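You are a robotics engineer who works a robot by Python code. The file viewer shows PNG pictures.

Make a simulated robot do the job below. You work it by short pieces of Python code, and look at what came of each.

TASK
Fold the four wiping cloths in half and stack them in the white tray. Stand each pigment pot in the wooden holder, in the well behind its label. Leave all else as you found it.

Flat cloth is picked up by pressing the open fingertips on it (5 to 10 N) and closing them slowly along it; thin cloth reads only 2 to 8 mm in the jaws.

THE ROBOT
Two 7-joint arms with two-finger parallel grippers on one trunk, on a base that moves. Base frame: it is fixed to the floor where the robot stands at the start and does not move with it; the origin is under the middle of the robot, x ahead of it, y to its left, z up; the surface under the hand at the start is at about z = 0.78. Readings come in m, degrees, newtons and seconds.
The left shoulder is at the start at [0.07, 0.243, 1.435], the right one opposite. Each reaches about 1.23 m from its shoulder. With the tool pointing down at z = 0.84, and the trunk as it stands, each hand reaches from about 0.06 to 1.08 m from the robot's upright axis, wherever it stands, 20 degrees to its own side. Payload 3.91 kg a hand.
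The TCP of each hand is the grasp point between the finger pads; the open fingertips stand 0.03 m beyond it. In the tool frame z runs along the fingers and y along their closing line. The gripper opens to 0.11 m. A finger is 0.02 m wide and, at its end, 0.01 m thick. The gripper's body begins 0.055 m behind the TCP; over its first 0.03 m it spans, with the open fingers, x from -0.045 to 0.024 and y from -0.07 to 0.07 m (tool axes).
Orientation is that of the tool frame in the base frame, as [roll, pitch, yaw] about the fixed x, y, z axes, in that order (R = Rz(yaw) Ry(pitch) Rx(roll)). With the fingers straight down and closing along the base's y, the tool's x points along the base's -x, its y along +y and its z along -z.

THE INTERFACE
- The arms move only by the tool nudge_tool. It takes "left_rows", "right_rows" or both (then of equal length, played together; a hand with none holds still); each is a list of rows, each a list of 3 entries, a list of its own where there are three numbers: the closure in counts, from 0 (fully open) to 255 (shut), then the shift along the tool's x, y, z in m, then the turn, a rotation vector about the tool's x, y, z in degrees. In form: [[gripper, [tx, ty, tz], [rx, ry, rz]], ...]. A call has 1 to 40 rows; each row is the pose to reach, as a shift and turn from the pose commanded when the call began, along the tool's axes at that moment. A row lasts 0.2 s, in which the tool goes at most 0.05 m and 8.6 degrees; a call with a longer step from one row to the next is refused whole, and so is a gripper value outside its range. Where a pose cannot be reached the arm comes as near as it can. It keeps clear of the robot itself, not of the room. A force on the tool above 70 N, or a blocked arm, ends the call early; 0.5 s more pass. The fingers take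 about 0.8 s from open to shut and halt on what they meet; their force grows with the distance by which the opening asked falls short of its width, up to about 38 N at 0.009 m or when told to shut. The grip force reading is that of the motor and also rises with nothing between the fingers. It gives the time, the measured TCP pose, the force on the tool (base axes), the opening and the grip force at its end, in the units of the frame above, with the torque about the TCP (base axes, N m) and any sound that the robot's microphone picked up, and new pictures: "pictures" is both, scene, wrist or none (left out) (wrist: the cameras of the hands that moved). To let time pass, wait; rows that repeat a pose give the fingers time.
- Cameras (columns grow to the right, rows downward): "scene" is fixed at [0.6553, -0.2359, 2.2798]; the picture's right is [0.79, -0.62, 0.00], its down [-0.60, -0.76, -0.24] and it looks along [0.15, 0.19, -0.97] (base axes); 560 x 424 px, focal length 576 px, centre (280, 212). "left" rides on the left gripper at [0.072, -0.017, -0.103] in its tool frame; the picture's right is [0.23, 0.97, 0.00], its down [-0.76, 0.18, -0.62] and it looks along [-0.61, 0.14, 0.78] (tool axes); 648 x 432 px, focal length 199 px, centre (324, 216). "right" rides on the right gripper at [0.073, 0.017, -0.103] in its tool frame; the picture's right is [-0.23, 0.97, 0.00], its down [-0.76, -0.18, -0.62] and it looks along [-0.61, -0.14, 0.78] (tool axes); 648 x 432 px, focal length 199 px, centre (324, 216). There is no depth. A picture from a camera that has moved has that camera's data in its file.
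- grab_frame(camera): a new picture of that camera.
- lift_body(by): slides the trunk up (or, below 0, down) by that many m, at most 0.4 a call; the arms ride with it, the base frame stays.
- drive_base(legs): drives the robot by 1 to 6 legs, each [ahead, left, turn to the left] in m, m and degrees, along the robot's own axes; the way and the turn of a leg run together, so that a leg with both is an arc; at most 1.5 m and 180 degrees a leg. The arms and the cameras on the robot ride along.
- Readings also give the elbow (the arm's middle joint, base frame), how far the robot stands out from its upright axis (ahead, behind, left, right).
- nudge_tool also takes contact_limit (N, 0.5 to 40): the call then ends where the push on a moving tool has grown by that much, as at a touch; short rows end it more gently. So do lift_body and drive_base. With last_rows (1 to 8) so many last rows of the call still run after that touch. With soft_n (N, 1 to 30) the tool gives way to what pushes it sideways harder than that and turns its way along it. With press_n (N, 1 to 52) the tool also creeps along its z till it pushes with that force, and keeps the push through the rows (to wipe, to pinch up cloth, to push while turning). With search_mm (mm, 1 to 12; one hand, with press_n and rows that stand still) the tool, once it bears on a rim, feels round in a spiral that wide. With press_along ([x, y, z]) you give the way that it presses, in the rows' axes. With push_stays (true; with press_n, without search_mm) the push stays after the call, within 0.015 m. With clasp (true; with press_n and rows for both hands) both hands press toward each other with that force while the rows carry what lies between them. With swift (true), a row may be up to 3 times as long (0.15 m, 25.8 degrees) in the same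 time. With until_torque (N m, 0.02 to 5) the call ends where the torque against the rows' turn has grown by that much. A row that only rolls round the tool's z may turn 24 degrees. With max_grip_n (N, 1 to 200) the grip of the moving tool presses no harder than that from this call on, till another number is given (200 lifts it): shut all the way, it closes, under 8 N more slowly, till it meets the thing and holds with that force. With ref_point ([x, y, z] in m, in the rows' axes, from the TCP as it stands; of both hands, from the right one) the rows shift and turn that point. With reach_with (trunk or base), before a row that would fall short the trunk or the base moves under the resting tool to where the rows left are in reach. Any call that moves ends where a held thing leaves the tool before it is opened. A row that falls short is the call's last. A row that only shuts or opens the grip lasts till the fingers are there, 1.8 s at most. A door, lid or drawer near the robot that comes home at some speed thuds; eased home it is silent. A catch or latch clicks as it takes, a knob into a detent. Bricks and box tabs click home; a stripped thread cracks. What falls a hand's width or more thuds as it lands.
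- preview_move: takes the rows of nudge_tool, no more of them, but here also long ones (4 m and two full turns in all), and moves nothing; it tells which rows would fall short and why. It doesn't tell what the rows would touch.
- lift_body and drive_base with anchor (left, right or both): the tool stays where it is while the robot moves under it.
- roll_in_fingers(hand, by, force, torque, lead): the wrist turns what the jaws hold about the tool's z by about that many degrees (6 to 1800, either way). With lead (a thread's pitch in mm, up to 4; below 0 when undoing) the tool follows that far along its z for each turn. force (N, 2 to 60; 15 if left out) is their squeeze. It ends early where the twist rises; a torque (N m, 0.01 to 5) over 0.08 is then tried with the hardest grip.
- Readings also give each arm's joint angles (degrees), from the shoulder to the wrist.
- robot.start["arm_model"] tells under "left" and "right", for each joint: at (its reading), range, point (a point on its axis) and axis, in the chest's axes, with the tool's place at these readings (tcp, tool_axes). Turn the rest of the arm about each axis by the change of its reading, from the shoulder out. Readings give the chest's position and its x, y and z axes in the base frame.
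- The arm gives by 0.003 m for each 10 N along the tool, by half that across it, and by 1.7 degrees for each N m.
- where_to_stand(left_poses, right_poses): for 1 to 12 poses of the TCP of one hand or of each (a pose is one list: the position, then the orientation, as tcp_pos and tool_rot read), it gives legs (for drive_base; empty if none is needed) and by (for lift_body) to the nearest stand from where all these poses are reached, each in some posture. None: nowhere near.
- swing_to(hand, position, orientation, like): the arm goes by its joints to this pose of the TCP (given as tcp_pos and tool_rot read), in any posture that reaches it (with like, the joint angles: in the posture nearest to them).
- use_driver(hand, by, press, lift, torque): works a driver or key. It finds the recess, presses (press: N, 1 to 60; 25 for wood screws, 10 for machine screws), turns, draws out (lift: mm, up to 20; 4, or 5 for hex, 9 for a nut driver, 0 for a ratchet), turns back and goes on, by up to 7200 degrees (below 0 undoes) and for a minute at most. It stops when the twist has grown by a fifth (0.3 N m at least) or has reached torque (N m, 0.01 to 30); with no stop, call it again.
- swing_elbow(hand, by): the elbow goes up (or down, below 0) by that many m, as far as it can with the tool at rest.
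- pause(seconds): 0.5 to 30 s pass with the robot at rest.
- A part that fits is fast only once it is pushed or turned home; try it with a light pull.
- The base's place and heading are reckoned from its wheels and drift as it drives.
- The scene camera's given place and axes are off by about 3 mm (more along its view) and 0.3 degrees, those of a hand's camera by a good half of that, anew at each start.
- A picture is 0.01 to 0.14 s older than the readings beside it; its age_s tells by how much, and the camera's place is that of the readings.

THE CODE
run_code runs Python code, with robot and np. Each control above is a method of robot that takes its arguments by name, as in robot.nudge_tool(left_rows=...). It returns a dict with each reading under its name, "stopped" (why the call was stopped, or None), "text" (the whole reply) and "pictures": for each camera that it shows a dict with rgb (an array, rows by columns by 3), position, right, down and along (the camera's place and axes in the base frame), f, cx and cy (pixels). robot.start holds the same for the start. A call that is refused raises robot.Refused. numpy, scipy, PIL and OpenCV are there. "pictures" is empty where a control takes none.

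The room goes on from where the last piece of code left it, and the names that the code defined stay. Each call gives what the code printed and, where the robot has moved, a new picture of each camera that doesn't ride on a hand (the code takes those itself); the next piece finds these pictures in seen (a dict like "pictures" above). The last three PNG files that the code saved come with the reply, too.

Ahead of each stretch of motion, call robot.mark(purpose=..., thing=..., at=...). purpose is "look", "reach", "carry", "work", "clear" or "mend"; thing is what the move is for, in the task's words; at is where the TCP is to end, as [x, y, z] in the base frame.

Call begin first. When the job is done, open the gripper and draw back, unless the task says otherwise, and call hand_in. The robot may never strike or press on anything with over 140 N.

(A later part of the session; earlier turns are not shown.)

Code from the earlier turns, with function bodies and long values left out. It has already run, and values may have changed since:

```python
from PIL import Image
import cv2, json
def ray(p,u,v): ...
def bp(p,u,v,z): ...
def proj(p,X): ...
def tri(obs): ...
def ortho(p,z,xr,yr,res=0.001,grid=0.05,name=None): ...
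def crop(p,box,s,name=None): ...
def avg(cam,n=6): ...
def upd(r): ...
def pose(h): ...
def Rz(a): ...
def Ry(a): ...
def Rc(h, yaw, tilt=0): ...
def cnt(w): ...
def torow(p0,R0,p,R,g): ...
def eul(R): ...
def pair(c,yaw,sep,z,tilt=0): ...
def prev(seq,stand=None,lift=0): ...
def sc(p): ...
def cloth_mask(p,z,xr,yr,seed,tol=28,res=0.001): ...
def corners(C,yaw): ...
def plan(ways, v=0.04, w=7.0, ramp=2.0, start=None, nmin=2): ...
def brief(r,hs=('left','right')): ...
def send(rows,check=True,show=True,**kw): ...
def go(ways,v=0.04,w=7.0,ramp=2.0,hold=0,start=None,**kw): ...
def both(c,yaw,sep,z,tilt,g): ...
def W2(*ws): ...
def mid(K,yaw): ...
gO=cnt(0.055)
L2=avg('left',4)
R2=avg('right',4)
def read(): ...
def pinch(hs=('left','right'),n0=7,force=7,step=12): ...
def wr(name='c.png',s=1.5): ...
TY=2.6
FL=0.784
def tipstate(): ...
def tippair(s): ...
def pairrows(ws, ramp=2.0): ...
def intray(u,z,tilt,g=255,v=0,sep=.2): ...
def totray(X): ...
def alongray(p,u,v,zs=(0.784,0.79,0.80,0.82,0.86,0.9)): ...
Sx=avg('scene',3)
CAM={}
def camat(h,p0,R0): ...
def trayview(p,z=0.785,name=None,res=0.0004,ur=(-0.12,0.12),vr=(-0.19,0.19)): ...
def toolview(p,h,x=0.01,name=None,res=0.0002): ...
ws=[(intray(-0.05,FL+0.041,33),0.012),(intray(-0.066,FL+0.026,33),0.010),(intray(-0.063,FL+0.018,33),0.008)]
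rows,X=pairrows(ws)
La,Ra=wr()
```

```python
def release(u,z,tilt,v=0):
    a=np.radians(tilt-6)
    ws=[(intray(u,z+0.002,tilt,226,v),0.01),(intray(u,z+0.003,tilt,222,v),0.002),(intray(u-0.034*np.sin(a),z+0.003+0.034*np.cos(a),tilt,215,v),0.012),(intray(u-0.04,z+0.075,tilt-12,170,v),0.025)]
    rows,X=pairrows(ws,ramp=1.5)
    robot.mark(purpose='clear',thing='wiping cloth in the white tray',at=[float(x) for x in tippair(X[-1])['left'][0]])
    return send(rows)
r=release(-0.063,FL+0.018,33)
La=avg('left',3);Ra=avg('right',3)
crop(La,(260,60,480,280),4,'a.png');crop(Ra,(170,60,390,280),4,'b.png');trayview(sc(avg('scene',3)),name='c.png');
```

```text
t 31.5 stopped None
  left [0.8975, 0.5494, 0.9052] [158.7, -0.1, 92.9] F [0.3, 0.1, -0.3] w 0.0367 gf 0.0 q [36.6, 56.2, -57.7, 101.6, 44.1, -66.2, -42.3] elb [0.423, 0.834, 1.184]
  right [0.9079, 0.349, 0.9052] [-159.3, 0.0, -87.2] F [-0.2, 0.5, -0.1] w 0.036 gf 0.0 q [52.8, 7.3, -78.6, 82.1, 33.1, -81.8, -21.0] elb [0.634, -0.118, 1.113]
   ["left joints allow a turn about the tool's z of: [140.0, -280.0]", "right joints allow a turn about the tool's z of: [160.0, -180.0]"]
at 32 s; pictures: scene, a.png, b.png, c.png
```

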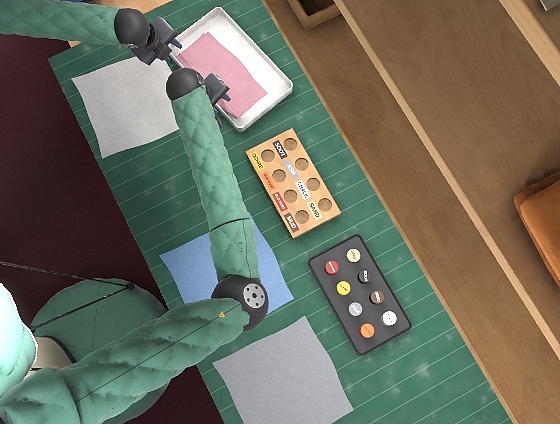

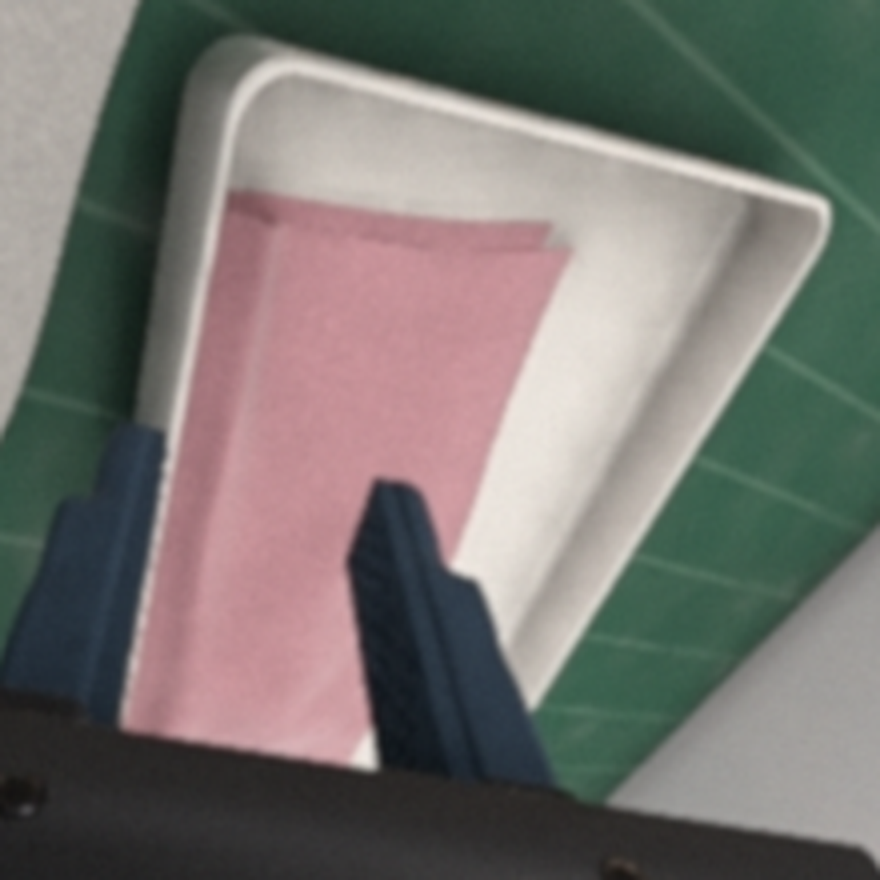

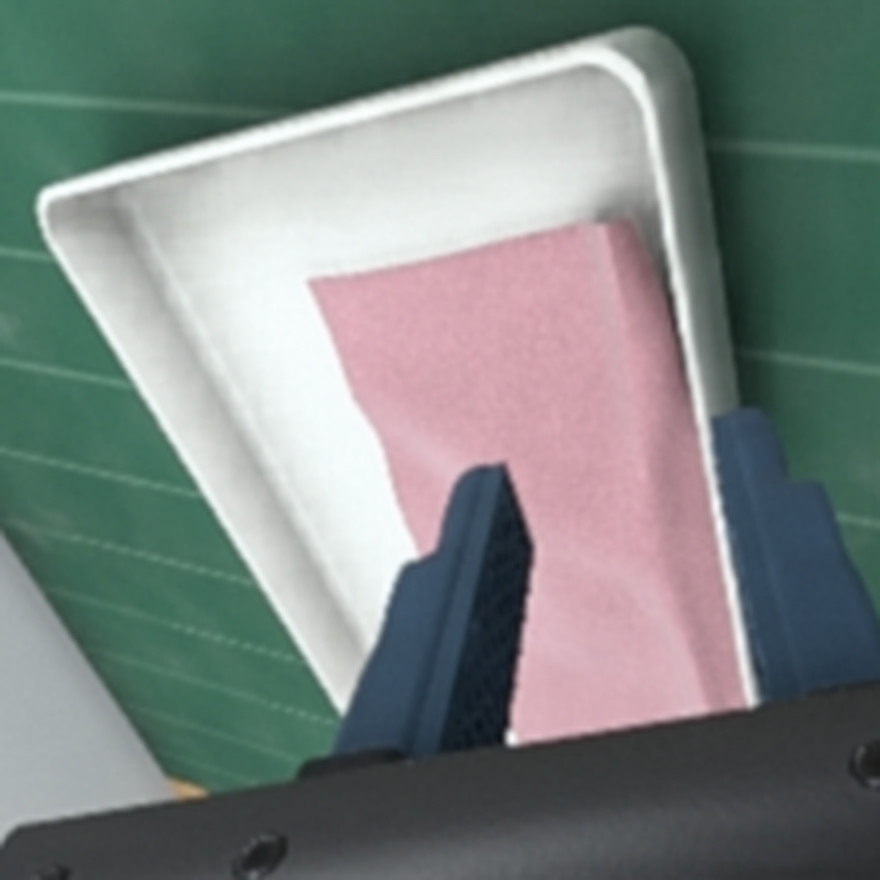

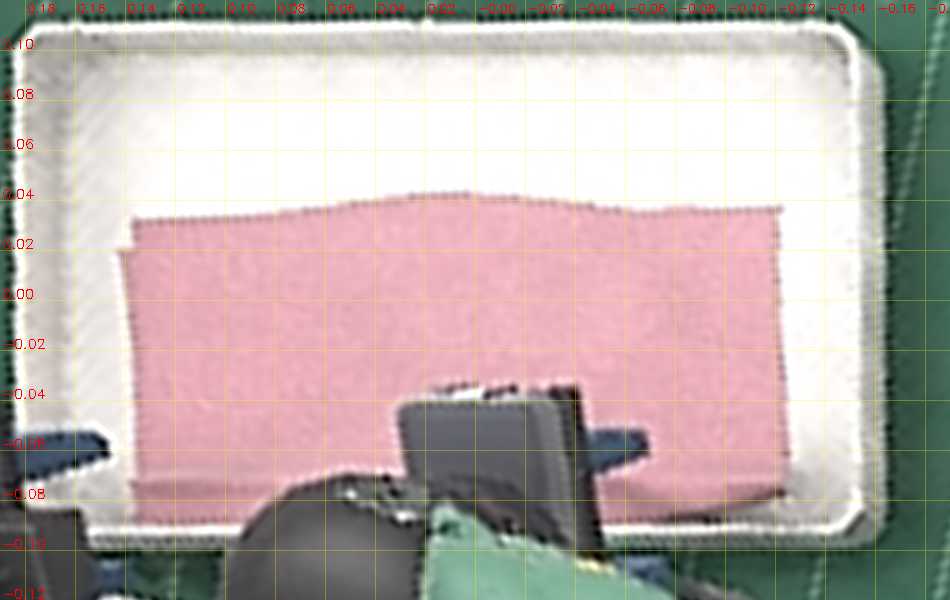

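```python
def measure(p,seed,tol,yaw0):
    C,m,im=cloth_mask(sc(p),0.781,(0.4,0.95),(-0.55,0.8),seed,tol); K=corners(C,yaw0); c=K.mean(0)
    e=(K[0]+K[3]-K[1]-K[2]); f=(K[0]+K[1]-K[2]-K[3]); yw=np.degrees(np.arctan2(-e[0],e[1]))
    Q=Rz(-yw).apply(np.c_[C-c,np.zeros(len(C))])
    print(K,c,yw,np.degrees(np.arctan2(f[1],f[0])),np.linalg.norm(K-np.roll(K,-1,0),axis=1))
    for v in(-.1,0,.1):
        a=Q[np.abs(Q[:,1]-v)<.002,0]; b=Q[np.abs(Q[:,0]-v)<.002,1]; print(v,'u',a.min().round(4),a.max().round(4),'v',b.min().round(4),b.max().round(4))
    return c,yw
cw,yw=measure(Sx,(0.74,0.56),16,-14)
cpw=mid(cw+[0,-0.002],yw)
def tips(c,yaw,z,tilt,g,sep=.2): return [c[0],c[1],z,yaw,tilt,sep,g]
ws=[(tips(cpw+[0.04,-0.02],yw+4,0.865,4,gO),0.03),(tips(cpw,yw,0.82,0,gO),0.02)]
rows,X=pairrows(ws); print(X)
robot.mark(purpose='reach',thing='white wiping cloth',at=[float(x) for x in tippair(tips(cpw,yw,0.782,0,gO))['left'][0]])
r=send(rows)
def clothview(c,yaw,z=0.781,name='a.png'):
    ims=[]
    for h,vr in(('left',(0.04,0.18)),('right',(-0.18,-0.04))):
        p=avg(h,2); q={k:p[k] for k in('rgb','f','cx','cy')}
        q['position']=Rz(-yaw).apply(p['position']-[c[0],c[1],0])
        for k in('right','down','along'): q[k]=Rz(-yaw).apply(p[k])
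        ims.append(ortho(q,z,(-0.16,0.16),vr,res=0.0004,grid=0.01*2))
    Image.fromarray(np.hstack(ims)).save(name)
clothview(cpw,yw); trayview(sc(avg('scene',3)),name='c.png');
```

```text
[[0.904 0.647]
 [0.838 0.395]
 [0.586 0.465]
 [0.651 0.716]] [0.7448 0.5558] -14.597686705594363 -15.389435421706178 [0.2605 0.2615 0.2593 0.2622]
-0.1 u -0.1274 0.1309 v -0.128 0.1288
0 u -0.1245 0.1392 v -0.1367 0.1277
0.1 u -0.1265 0.1316 v -0.1323 0.126
[[  0.9058   0.4548   0.8772   2.0591  19.9075   0.2007 166.8252]
 [  0.8843   0.4688   0.8767  -0.2495  16.87     0.2005 157.9492]
 [  0.8583   0.4857   0.8754  -3.0478  13.221    0.2003 147.4146]
 [  0.8347   0.5007   0.8733  -5.5665   9.9959   0.2002 138.6404]
 [  0.8137   0.5136   0.8705  -7.7849   7.2422   0.2001 132.1753]
 [  0.7956   0.5242   0.8671  -9.6822   5.0078   0.2    128.5676]
 [  0.7802   0.5326   0.8625 -11.2567   3.2963   0.2    128.    ]
 [  0.7667   0.5397   0.8519 -12.6243   1.8421   0.2    128.    ]
 [  0.7553   0.5454   0.8368 -13.7623   0.6969   0.2    128.    ]
 [  0.7485   0.5484   0.8241 -14.422    0.1251   0.2    128.    ]
 [  0.7466   0.5491   0.82   -14.5977  -0.       0.2    128.    ]]
t 34.1 stopped None
  left [0.7722, 0.6462, 0.8499] [-179.9, 0.2, 75.5] F [0.4, 0.0, 0.3] w 0.0528 gf 0.0 q [34.0, 65.8, -63.0, 101.1, 63.5, -69.6, -68.9] elb [0.368, 0.883, 1.236]
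  right [0.7217, 0.4537, 0.8497] [-179.9, 0.1, -104.8] F [0.2, 0.0, -0.3] w 0.0532 gf 0.0 q [40.9, -2.1, -76.0, 82.3, 38.7, -94.2, -0.4] elb [0.56, -0.029, 1.034]
   ["left joints allow a turn about the tool's z of: [100.0, -310.0]", "right joints allow a turn about the tool's z of: [90.0, -190.0]"]
at 34 s; pictures: scene, a.png, c.png
```

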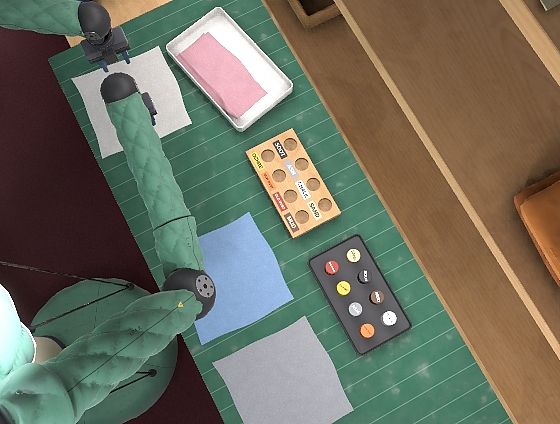

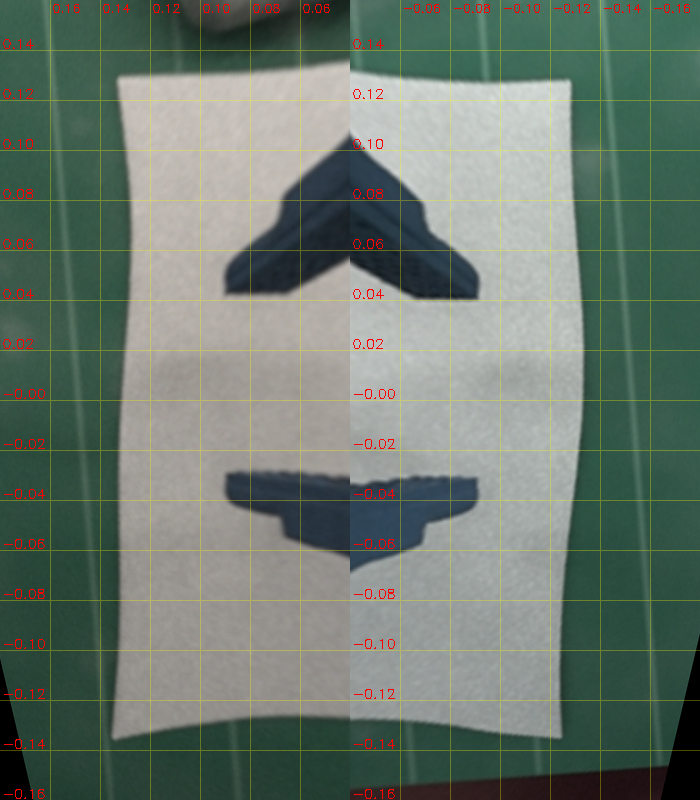

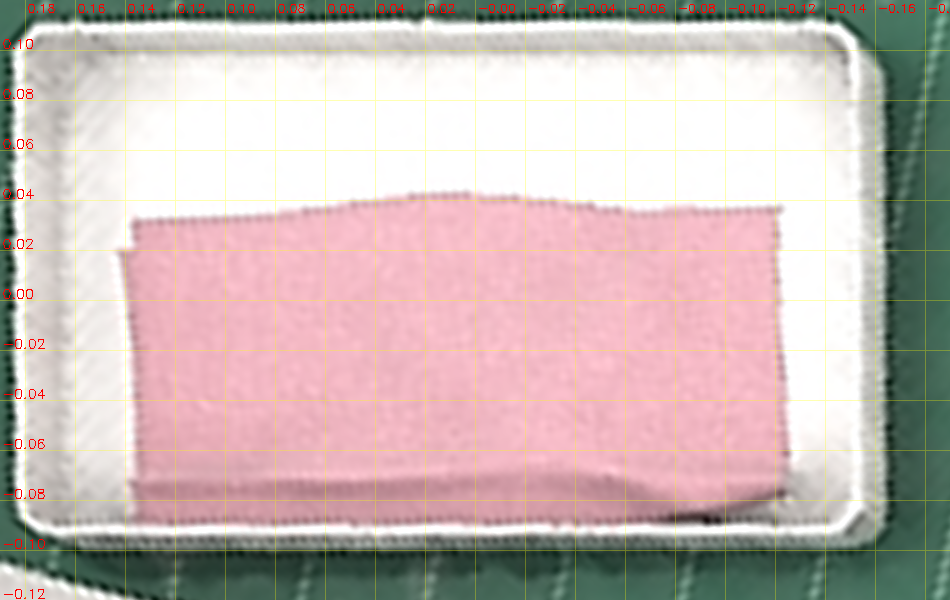

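```python
cpw2=cpw+Rz(yw).apply([0.003,0,0])[:2]
rows,X=pairrows([(tips(cpw2,yw,0.785,0,gO),0.02)]); r=send(rows,show=False)
r=pinch(n0=4)
clothview(cpw2,yw); La,Ra=wr()
```

```text
t 38.9 stopped None
  left [0.7743, 0.6445, 0.8116] [179.8, -0.1, 75.2] F [-0.3, -2.5, 7.2] w 0.0024 gf 37.9 q [32.6, 63.4, -63.6, 97.5, 61.6, -67.2, -70.0] elb [0.374, 0.872, 1.215]
  right [0.725, 0.4526, 0.8115] [180.0, 0.1, -104.7] F [1.0, 1.0, 6.9] w 0.0028 gf 17.9 q [39.7, -2.6, -76.7, 78.2, 37.6, -90.7, -2.2] elb [0.551, -0.024, 1.027]
   ["left joints allow a turn about the tool's z of: [100.0, -310.0]", "right joints allow a turn about the tool's z of: [90.0, -190.0]"]
at 39 s; pictures: scene, a.png, c.png
```

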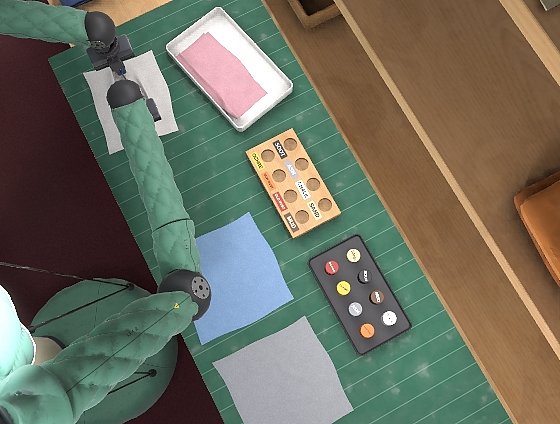

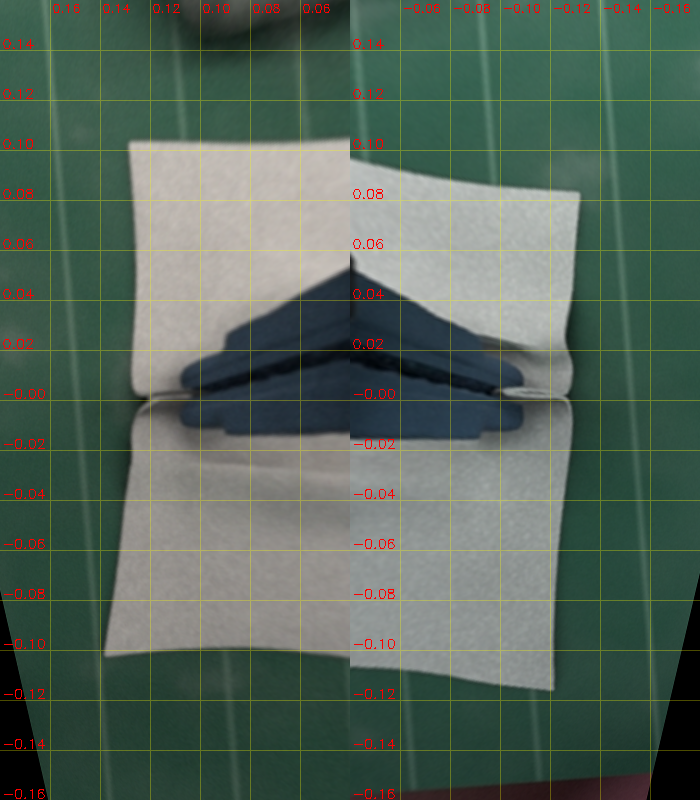

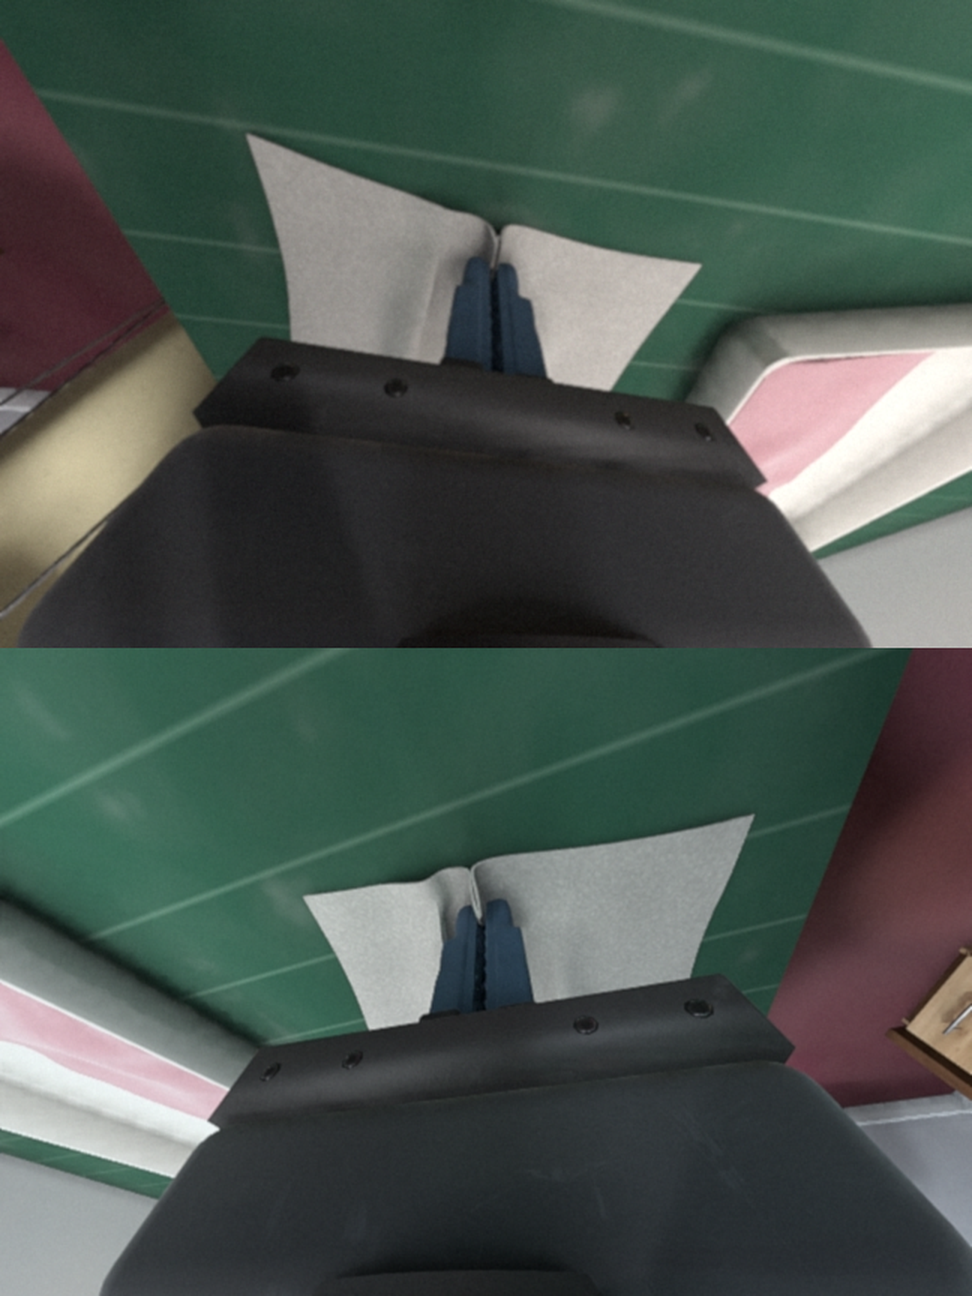

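```python
rows,X=pairrows([(tips(cpw2,yw,0.87,0,255),0.018),(tips(cpw2+[0.03,-0.015],yw+2,0.94,3,255),0.02)],ramp=3)
robot.mark(purpose='work',thing='white wiping cloth (fold in half)',at=[float(x) for x in tippair(X[-1])['left'][0]])
r=send(rows)
La=avg('left',3);Ra=avg('right',3)
crop(La,(250,60,390,250),6,'a.png');crop(Ra,(260,60,400,250),6,'b.png'); crop(avg('scene',3),(60,0,220,140),6,'c.png')
```

```text
t 41.8 stopped None
  left [0.8001, 0.6313, 0.9678] [177.3, 0.4, 77.3] F [-0.7, -3.1, 0.0] w 0.0024 gf 37.8 q [38.7, 68.5, -57.9, 107.8, 67.3, -76.6, -65.5] elb [0.371, 0.895, 1.27]
  right [0.7557, 0.436, 0.9669] [-177.3, -0.1, -102.8] F [0.8, 3.3, -0.3] w 0.0024 gf 17.0 q [46.4, -1.1, -71.6, 89.7, 41.5, -103.3, -1.2] elb [0.599, -0.04, 1.072]
   ["left joints allow a turn about the tool's z of: [100.0, -270.0]", "right joints allow a turn about the tool's z of: [100.0, -190.0]"]
at 42 s; pictures: scene, a.png, b.png, c.png
```

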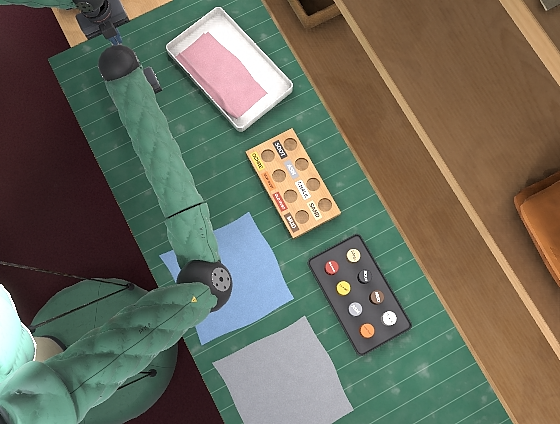

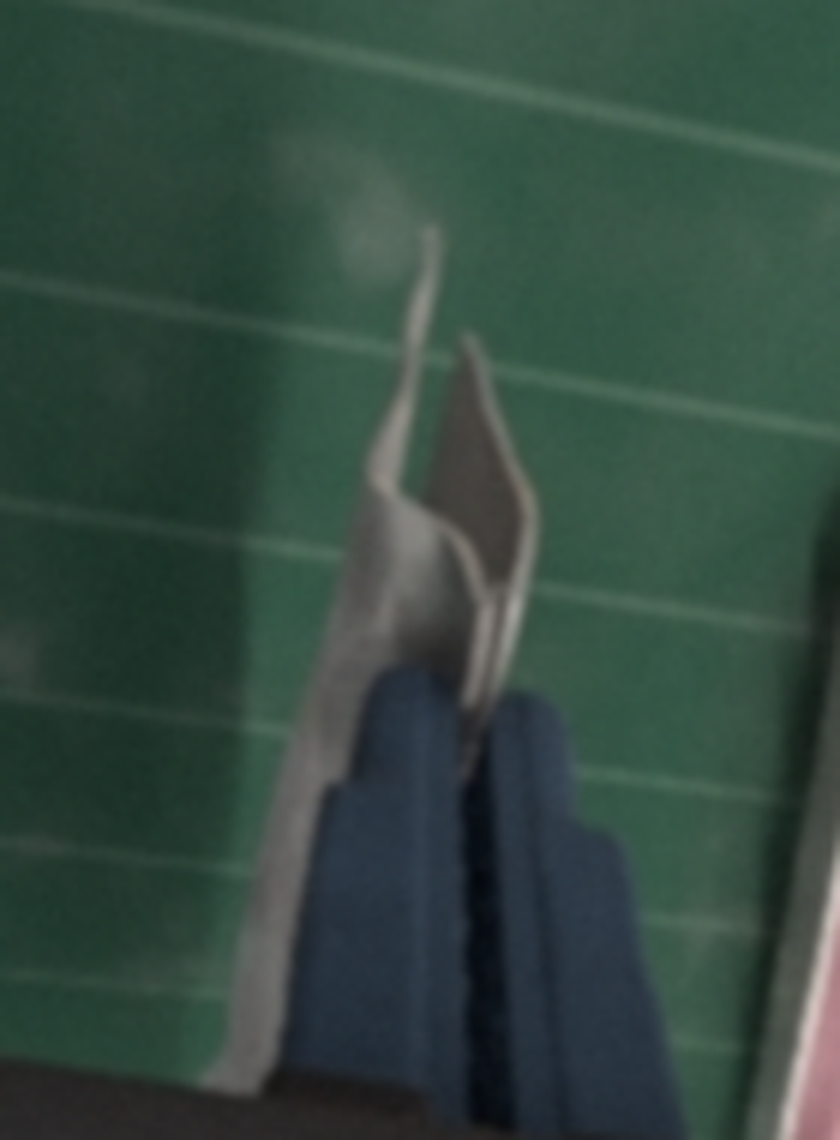

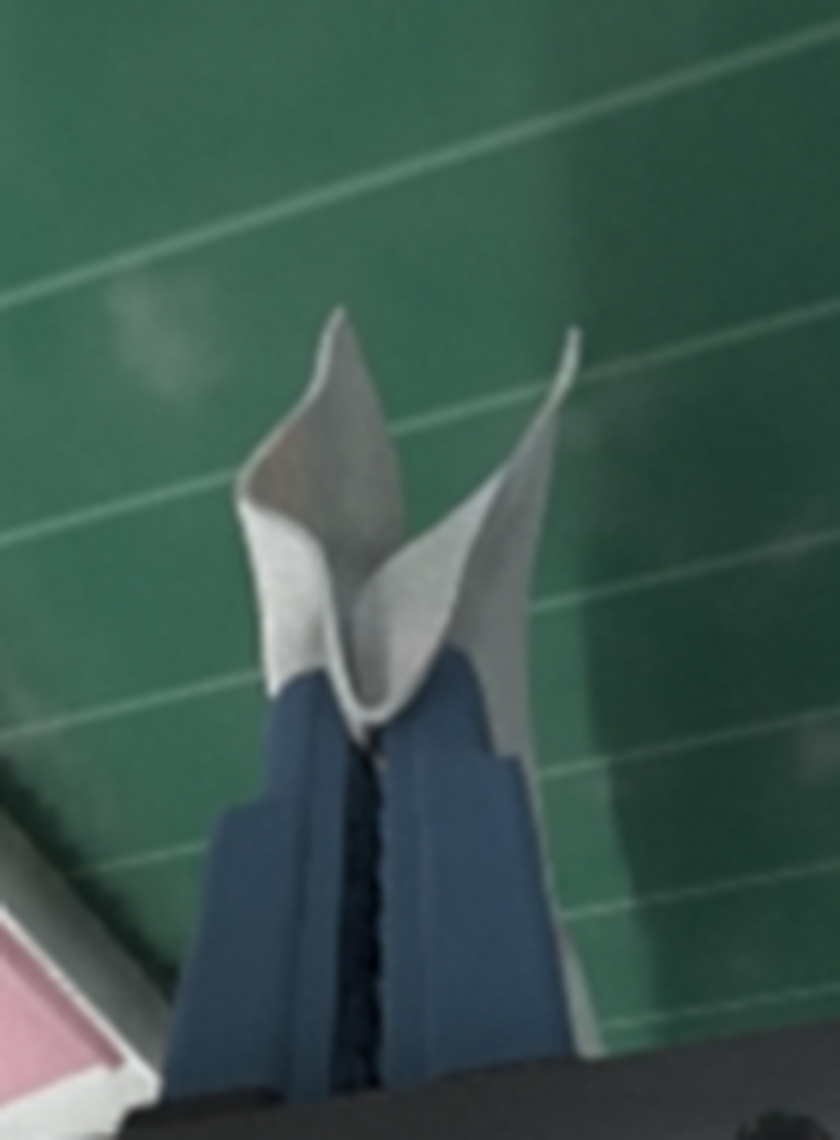

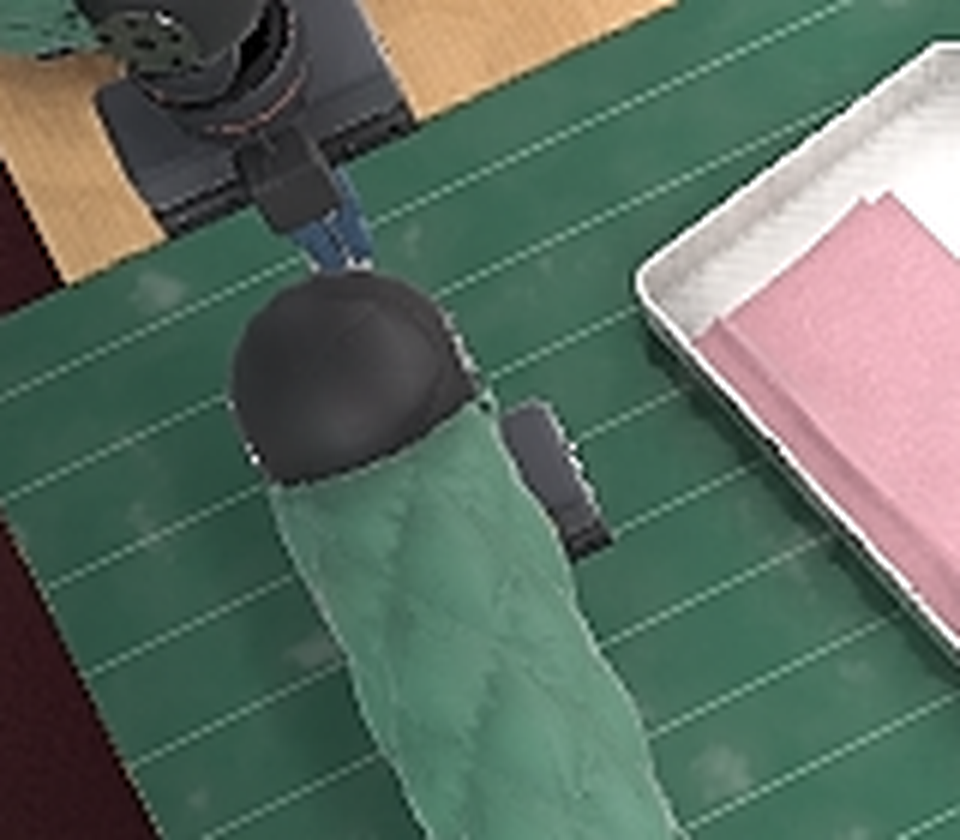

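```python
sp=0.1985
ws=[(intray(-0.07,0.95,14,sep=sp),0.03),(intray(0.04,FL+0.139,20,sep=sp),0.025),(intray(0.08,FL+0.125,20,sep=sp),0.014),(intray(0.089,FL+0.119,20,sep=sp),0.008)]
rows,X=pairrows(ws)
robot.mark(purpose='carry',thing='folded white wiping cloth to the white tray',at=[float(x) for x in tippair(X[-1])['left'][0]])
r=send(rows)
La=avg('left',3);Ra=avg('right',3)
crop(La,(240,60,380,250),6,'a.png');crop(Ra,(290,70,430,250),6,'b.png')
Sy=avg('scene',3); crop(Sy,(160,0,320,140),6,'c.png')
```

```text
t 46.3 stopped None
  left [1.0911, 0.5586, 0.9313] [159.9, -0.3, 92.8] F [0.1, -1.8, -0.4] w 0.0024 gf 38.2 q [50.3, 41.5, -57.4, 73.6, 50.6, -67.5, -59.1] elb [0.552, 0.735, 1.179]
  right [1.1002, 0.3598, 0.9324] [-160.0, 0.2, -87.2] F [-0.6, 2.4, 0.0] w 0.0024 gf 17.1 q [60.9, -5.2, -71.3, 48.0, 39.3, -70.9, -40.6] elb [0.674, -0.003, 1.186]
   ["left joints allow a turn about the tool's z of: [120.0, -290.0]", "right joints allow a turn about the tool's z of: [230.0, -140.0]"]
at 47 s; pictures: scene, a.png, b.png, c.png
```

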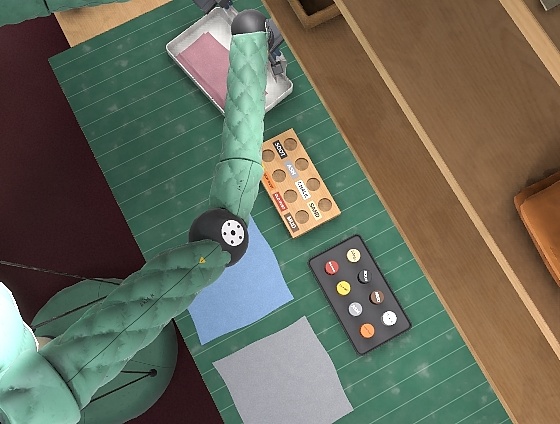

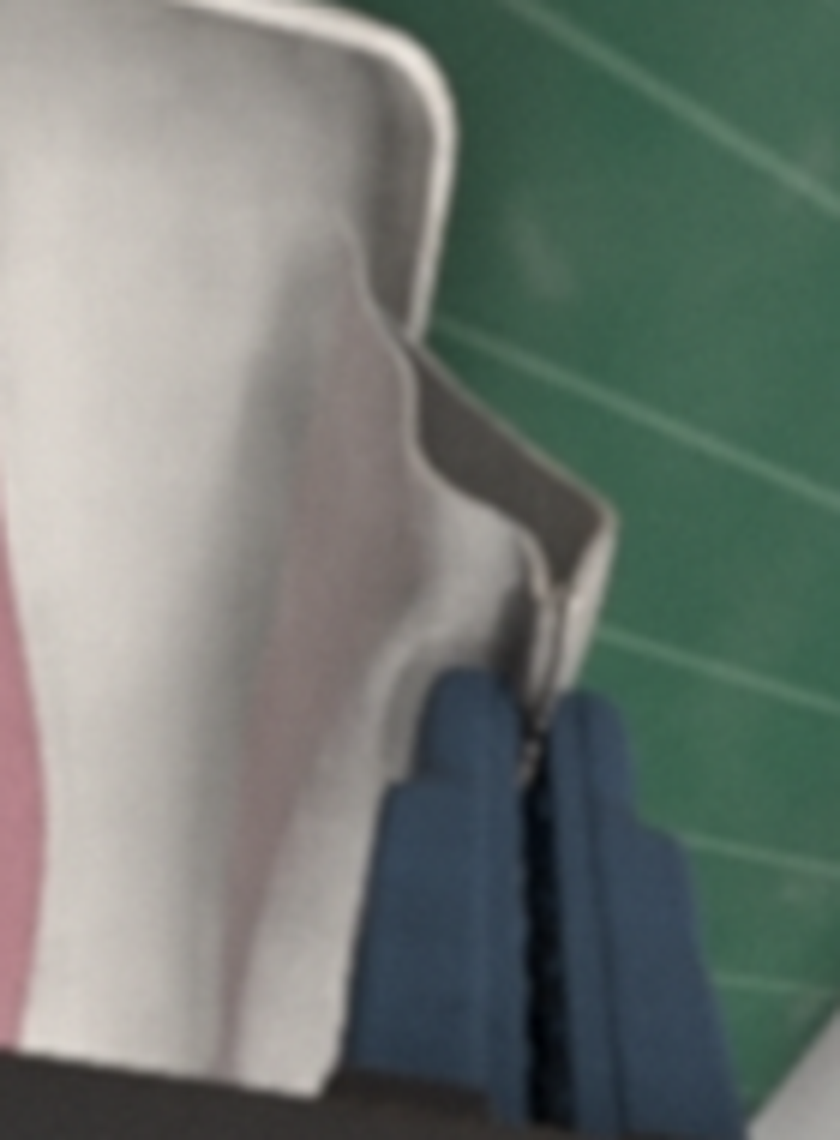

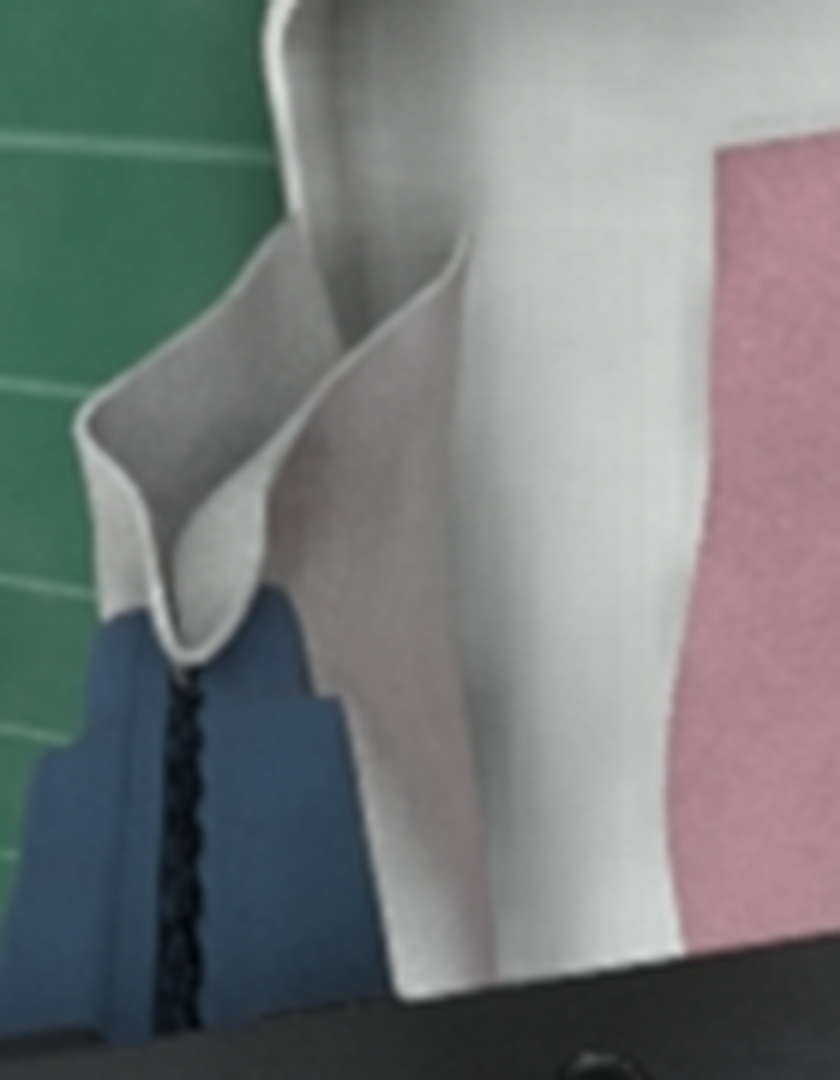

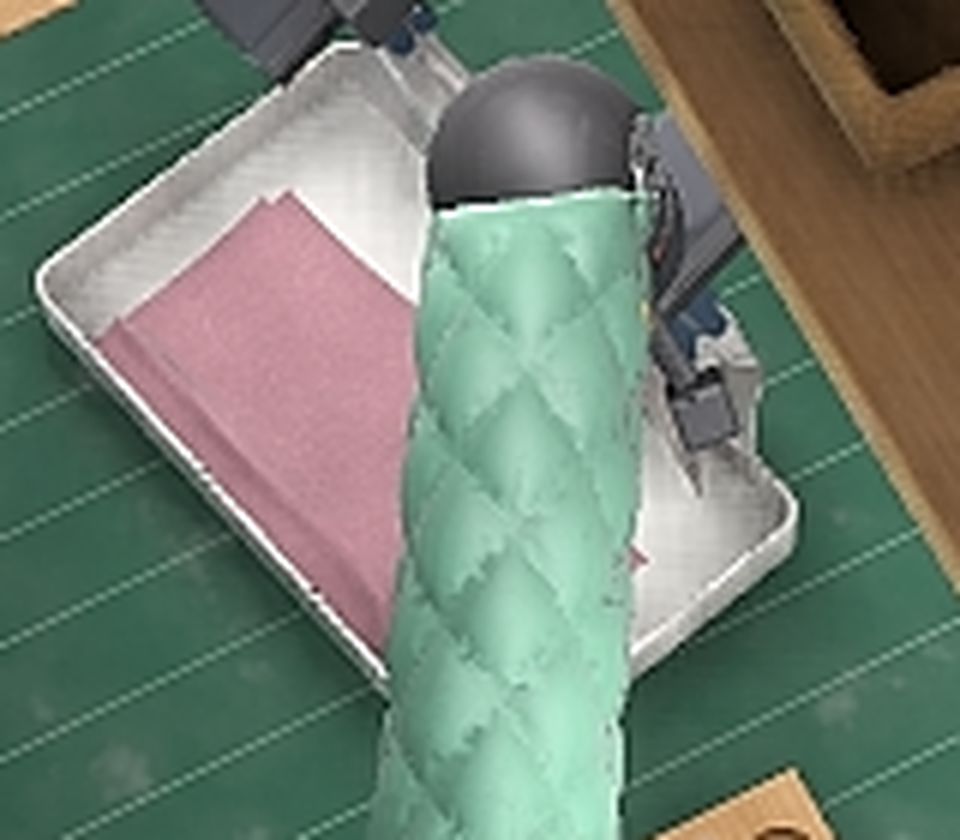

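```python
for a,b in(((290+466/6,70+232/6),(160+700/6,495/6)),((290+298/6,70+215/6),(160+755/6,458/6))):
    X_,e=tri([(Ra,*a),(sc(Sy),*b)]); print(totray(X_),e)
def lay(dz=0,uf=-0.057,sp=0.198,v=0):
    W=[(0.07,0.111,21,0.010),(0.045,0.102,23,0.012),(0.022,0.089,26,0.012),(-0.015,0.063+dz*.5,30,0.013),(-0.042,0.044+dz,33,0.012),(uf-0.003,0.031+dz,33,0.010),(uf,0.024+dz,33,0.008)]
    rows,X=pairrows([(intray(u,FL+h,t,255,v,sp),s) for u,h,t,s in W]); return rows,X
rows,X=lay()
robot.mark(purpose='work',thing='white wiping cloth (lay it folded on the stack)',at=[float(x) for x in tippair(X[-1])['left'][0]])
r=send(rows)
La=avg('left',3);Ra=avg('right',3)
crop(La,(260,60,480,280),4,'a.png');crop(Ra,(170,60,390,280),4,'b.png');trayview(sc(avg('scene',3)),z=0.788,name='c.png');
```

```text
[ 0.0727 -0.1215  0.8055] [array([1.2, 0.7]), array([ 0.5, -0. ])]
[ 0.0916 -0.1354  0.8379] [array([-0.6,  0.1]), array([-0.1,  0.1])]
t 51.2 stopped None
  left [0.938, 0.551, 0.8326] [147.2, 0.1, 92.4] F [0.0, -1.6, -0.7] w 0.0024 gf 38.0 q [32.4, 51.4, -57.5, 93.2, 30.0, -52.2, -39.1] elb [0.423, 0.805, 1.141]
  right [0.9475, 0.353, 0.8326] [-146.7, -0.3, -87.5] F [-1.0, 1.8, 0.8] w 0.0024 gf 17.3 q [49.4, 5.0, -81.2, 73.2, 17.6, -69.8, -17.7] elb [0.615, -0.096, 1.087]
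   ["left joints allow a turn about the tool's z of: [190.0, -260.0]", "right joints allow a turn about the tool's z of: [140.0, -190.0]"]
at 51 s; pictures: scene, a.png, b.png, c.png
```

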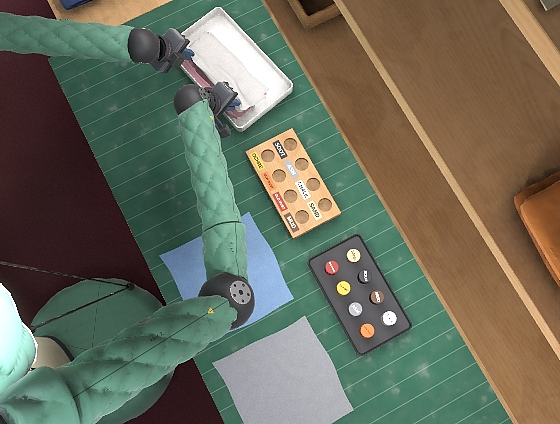

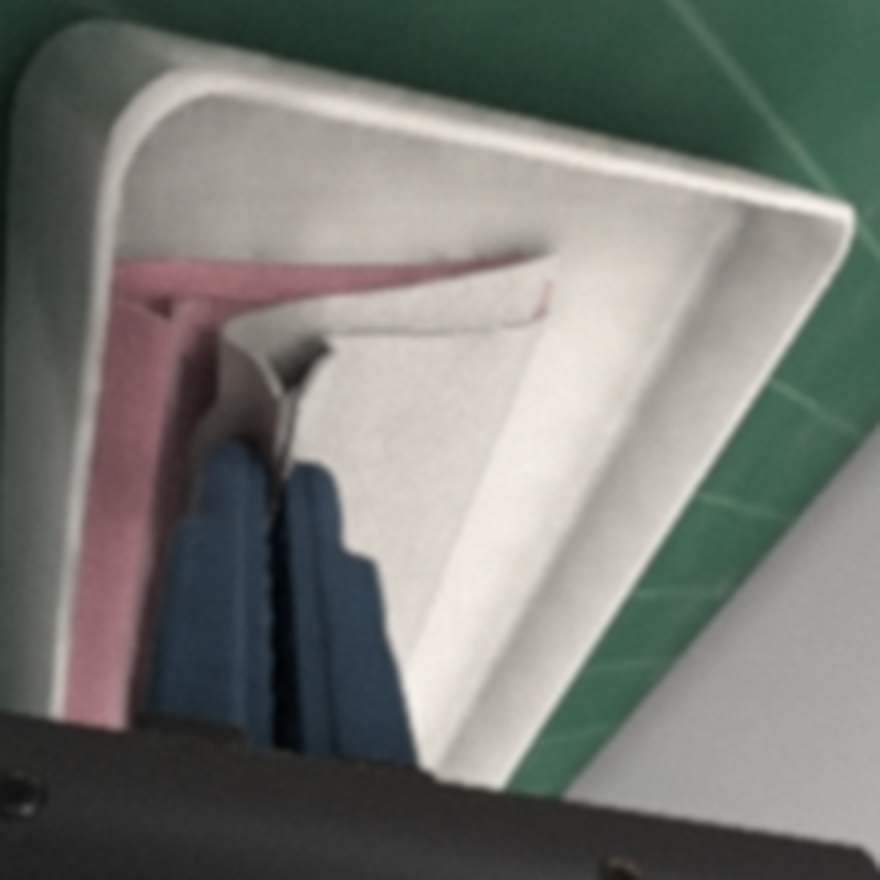

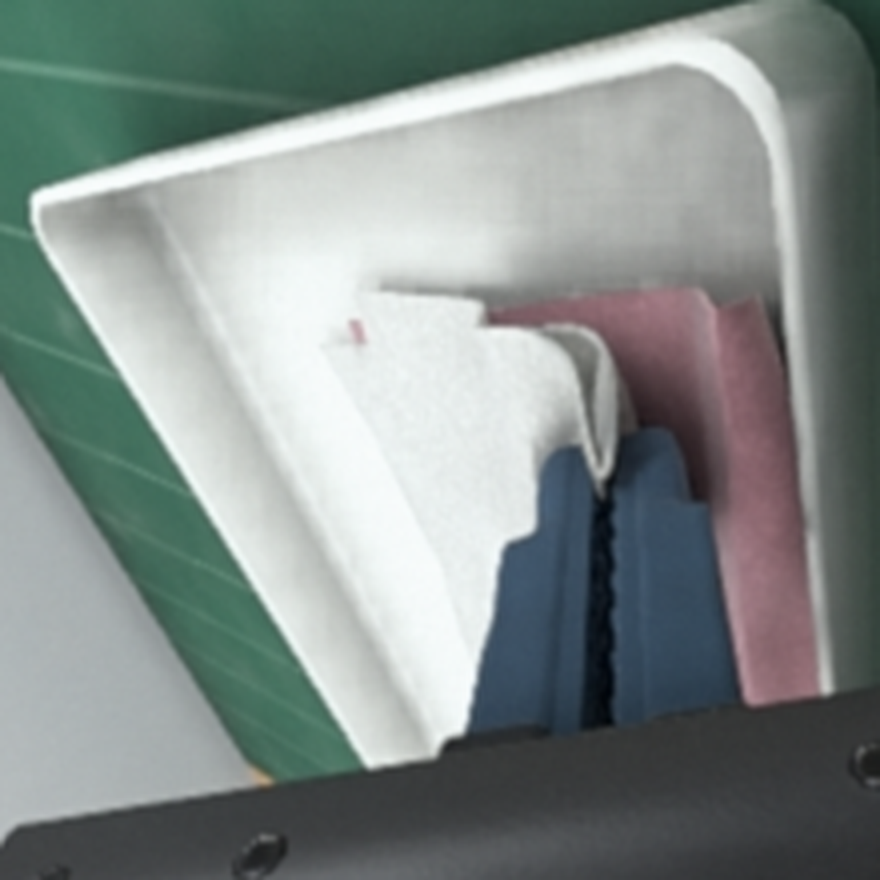

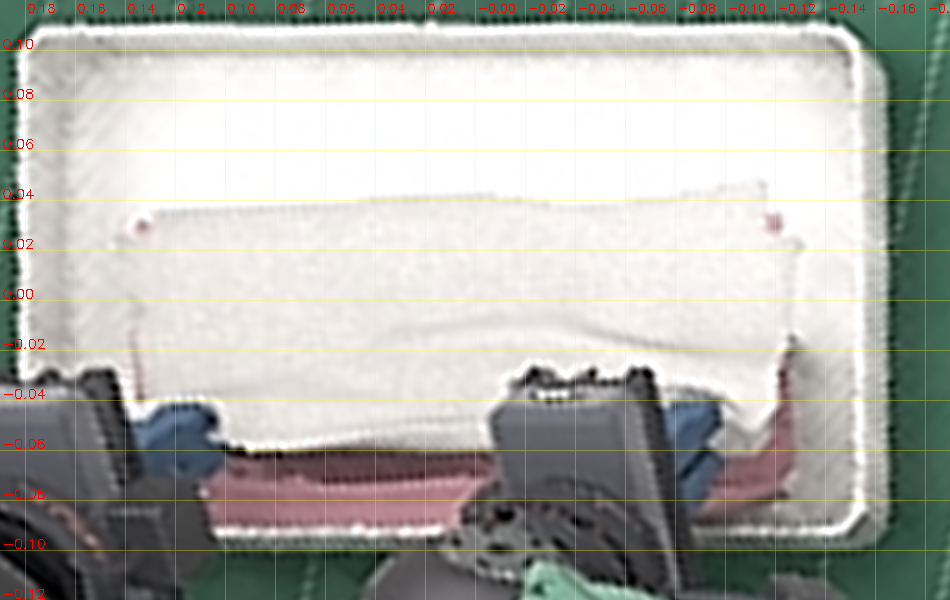

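```python
r=release(-0.058,FL+0.024,33)
def look3(z=0.79):
    global La,Ra,Sz
    La=avg('left',3);Ra=avg('right',3);Sz=avg('scene',3)
    crop(La,(260,60,480,280),4,'a.png');crop(Ra,(170,60,390,280),4,'b.png');trayview(sc(Sz),z=z,name='c.png');
look3()
```

```text
t 53.8 stopped None
  left [0.9031, 0.5499, 0.9102] [158.7, -0.1, 92.8] F [0.1, 0.0, -0.4] w 0.0364 gf 0.1 q [37.5, 56.1, -58.2, 101.2, 44.6, -66.2, -42.5] elb [0.428, 0.833, 1.188]
  right [0.9121, 0.3496, 0.911] [-159.1, -0.1, -87.4] F [-0.4, 0.5, 0.4] w 0.0367 gf 0.0 q [52.0, 6.8, -76.8, 81.9, 31.9, -82.7, -22.2] elb [0.631, -0.115, 1.109]
   ["left joints allow a turn about the tool's z of: [140.0, -280.0]", "right joints allow a turn about the tool's z of: [150.0, -170.0]"]
at 54 s; pictures: scene, a.png, b.png, c.png
```

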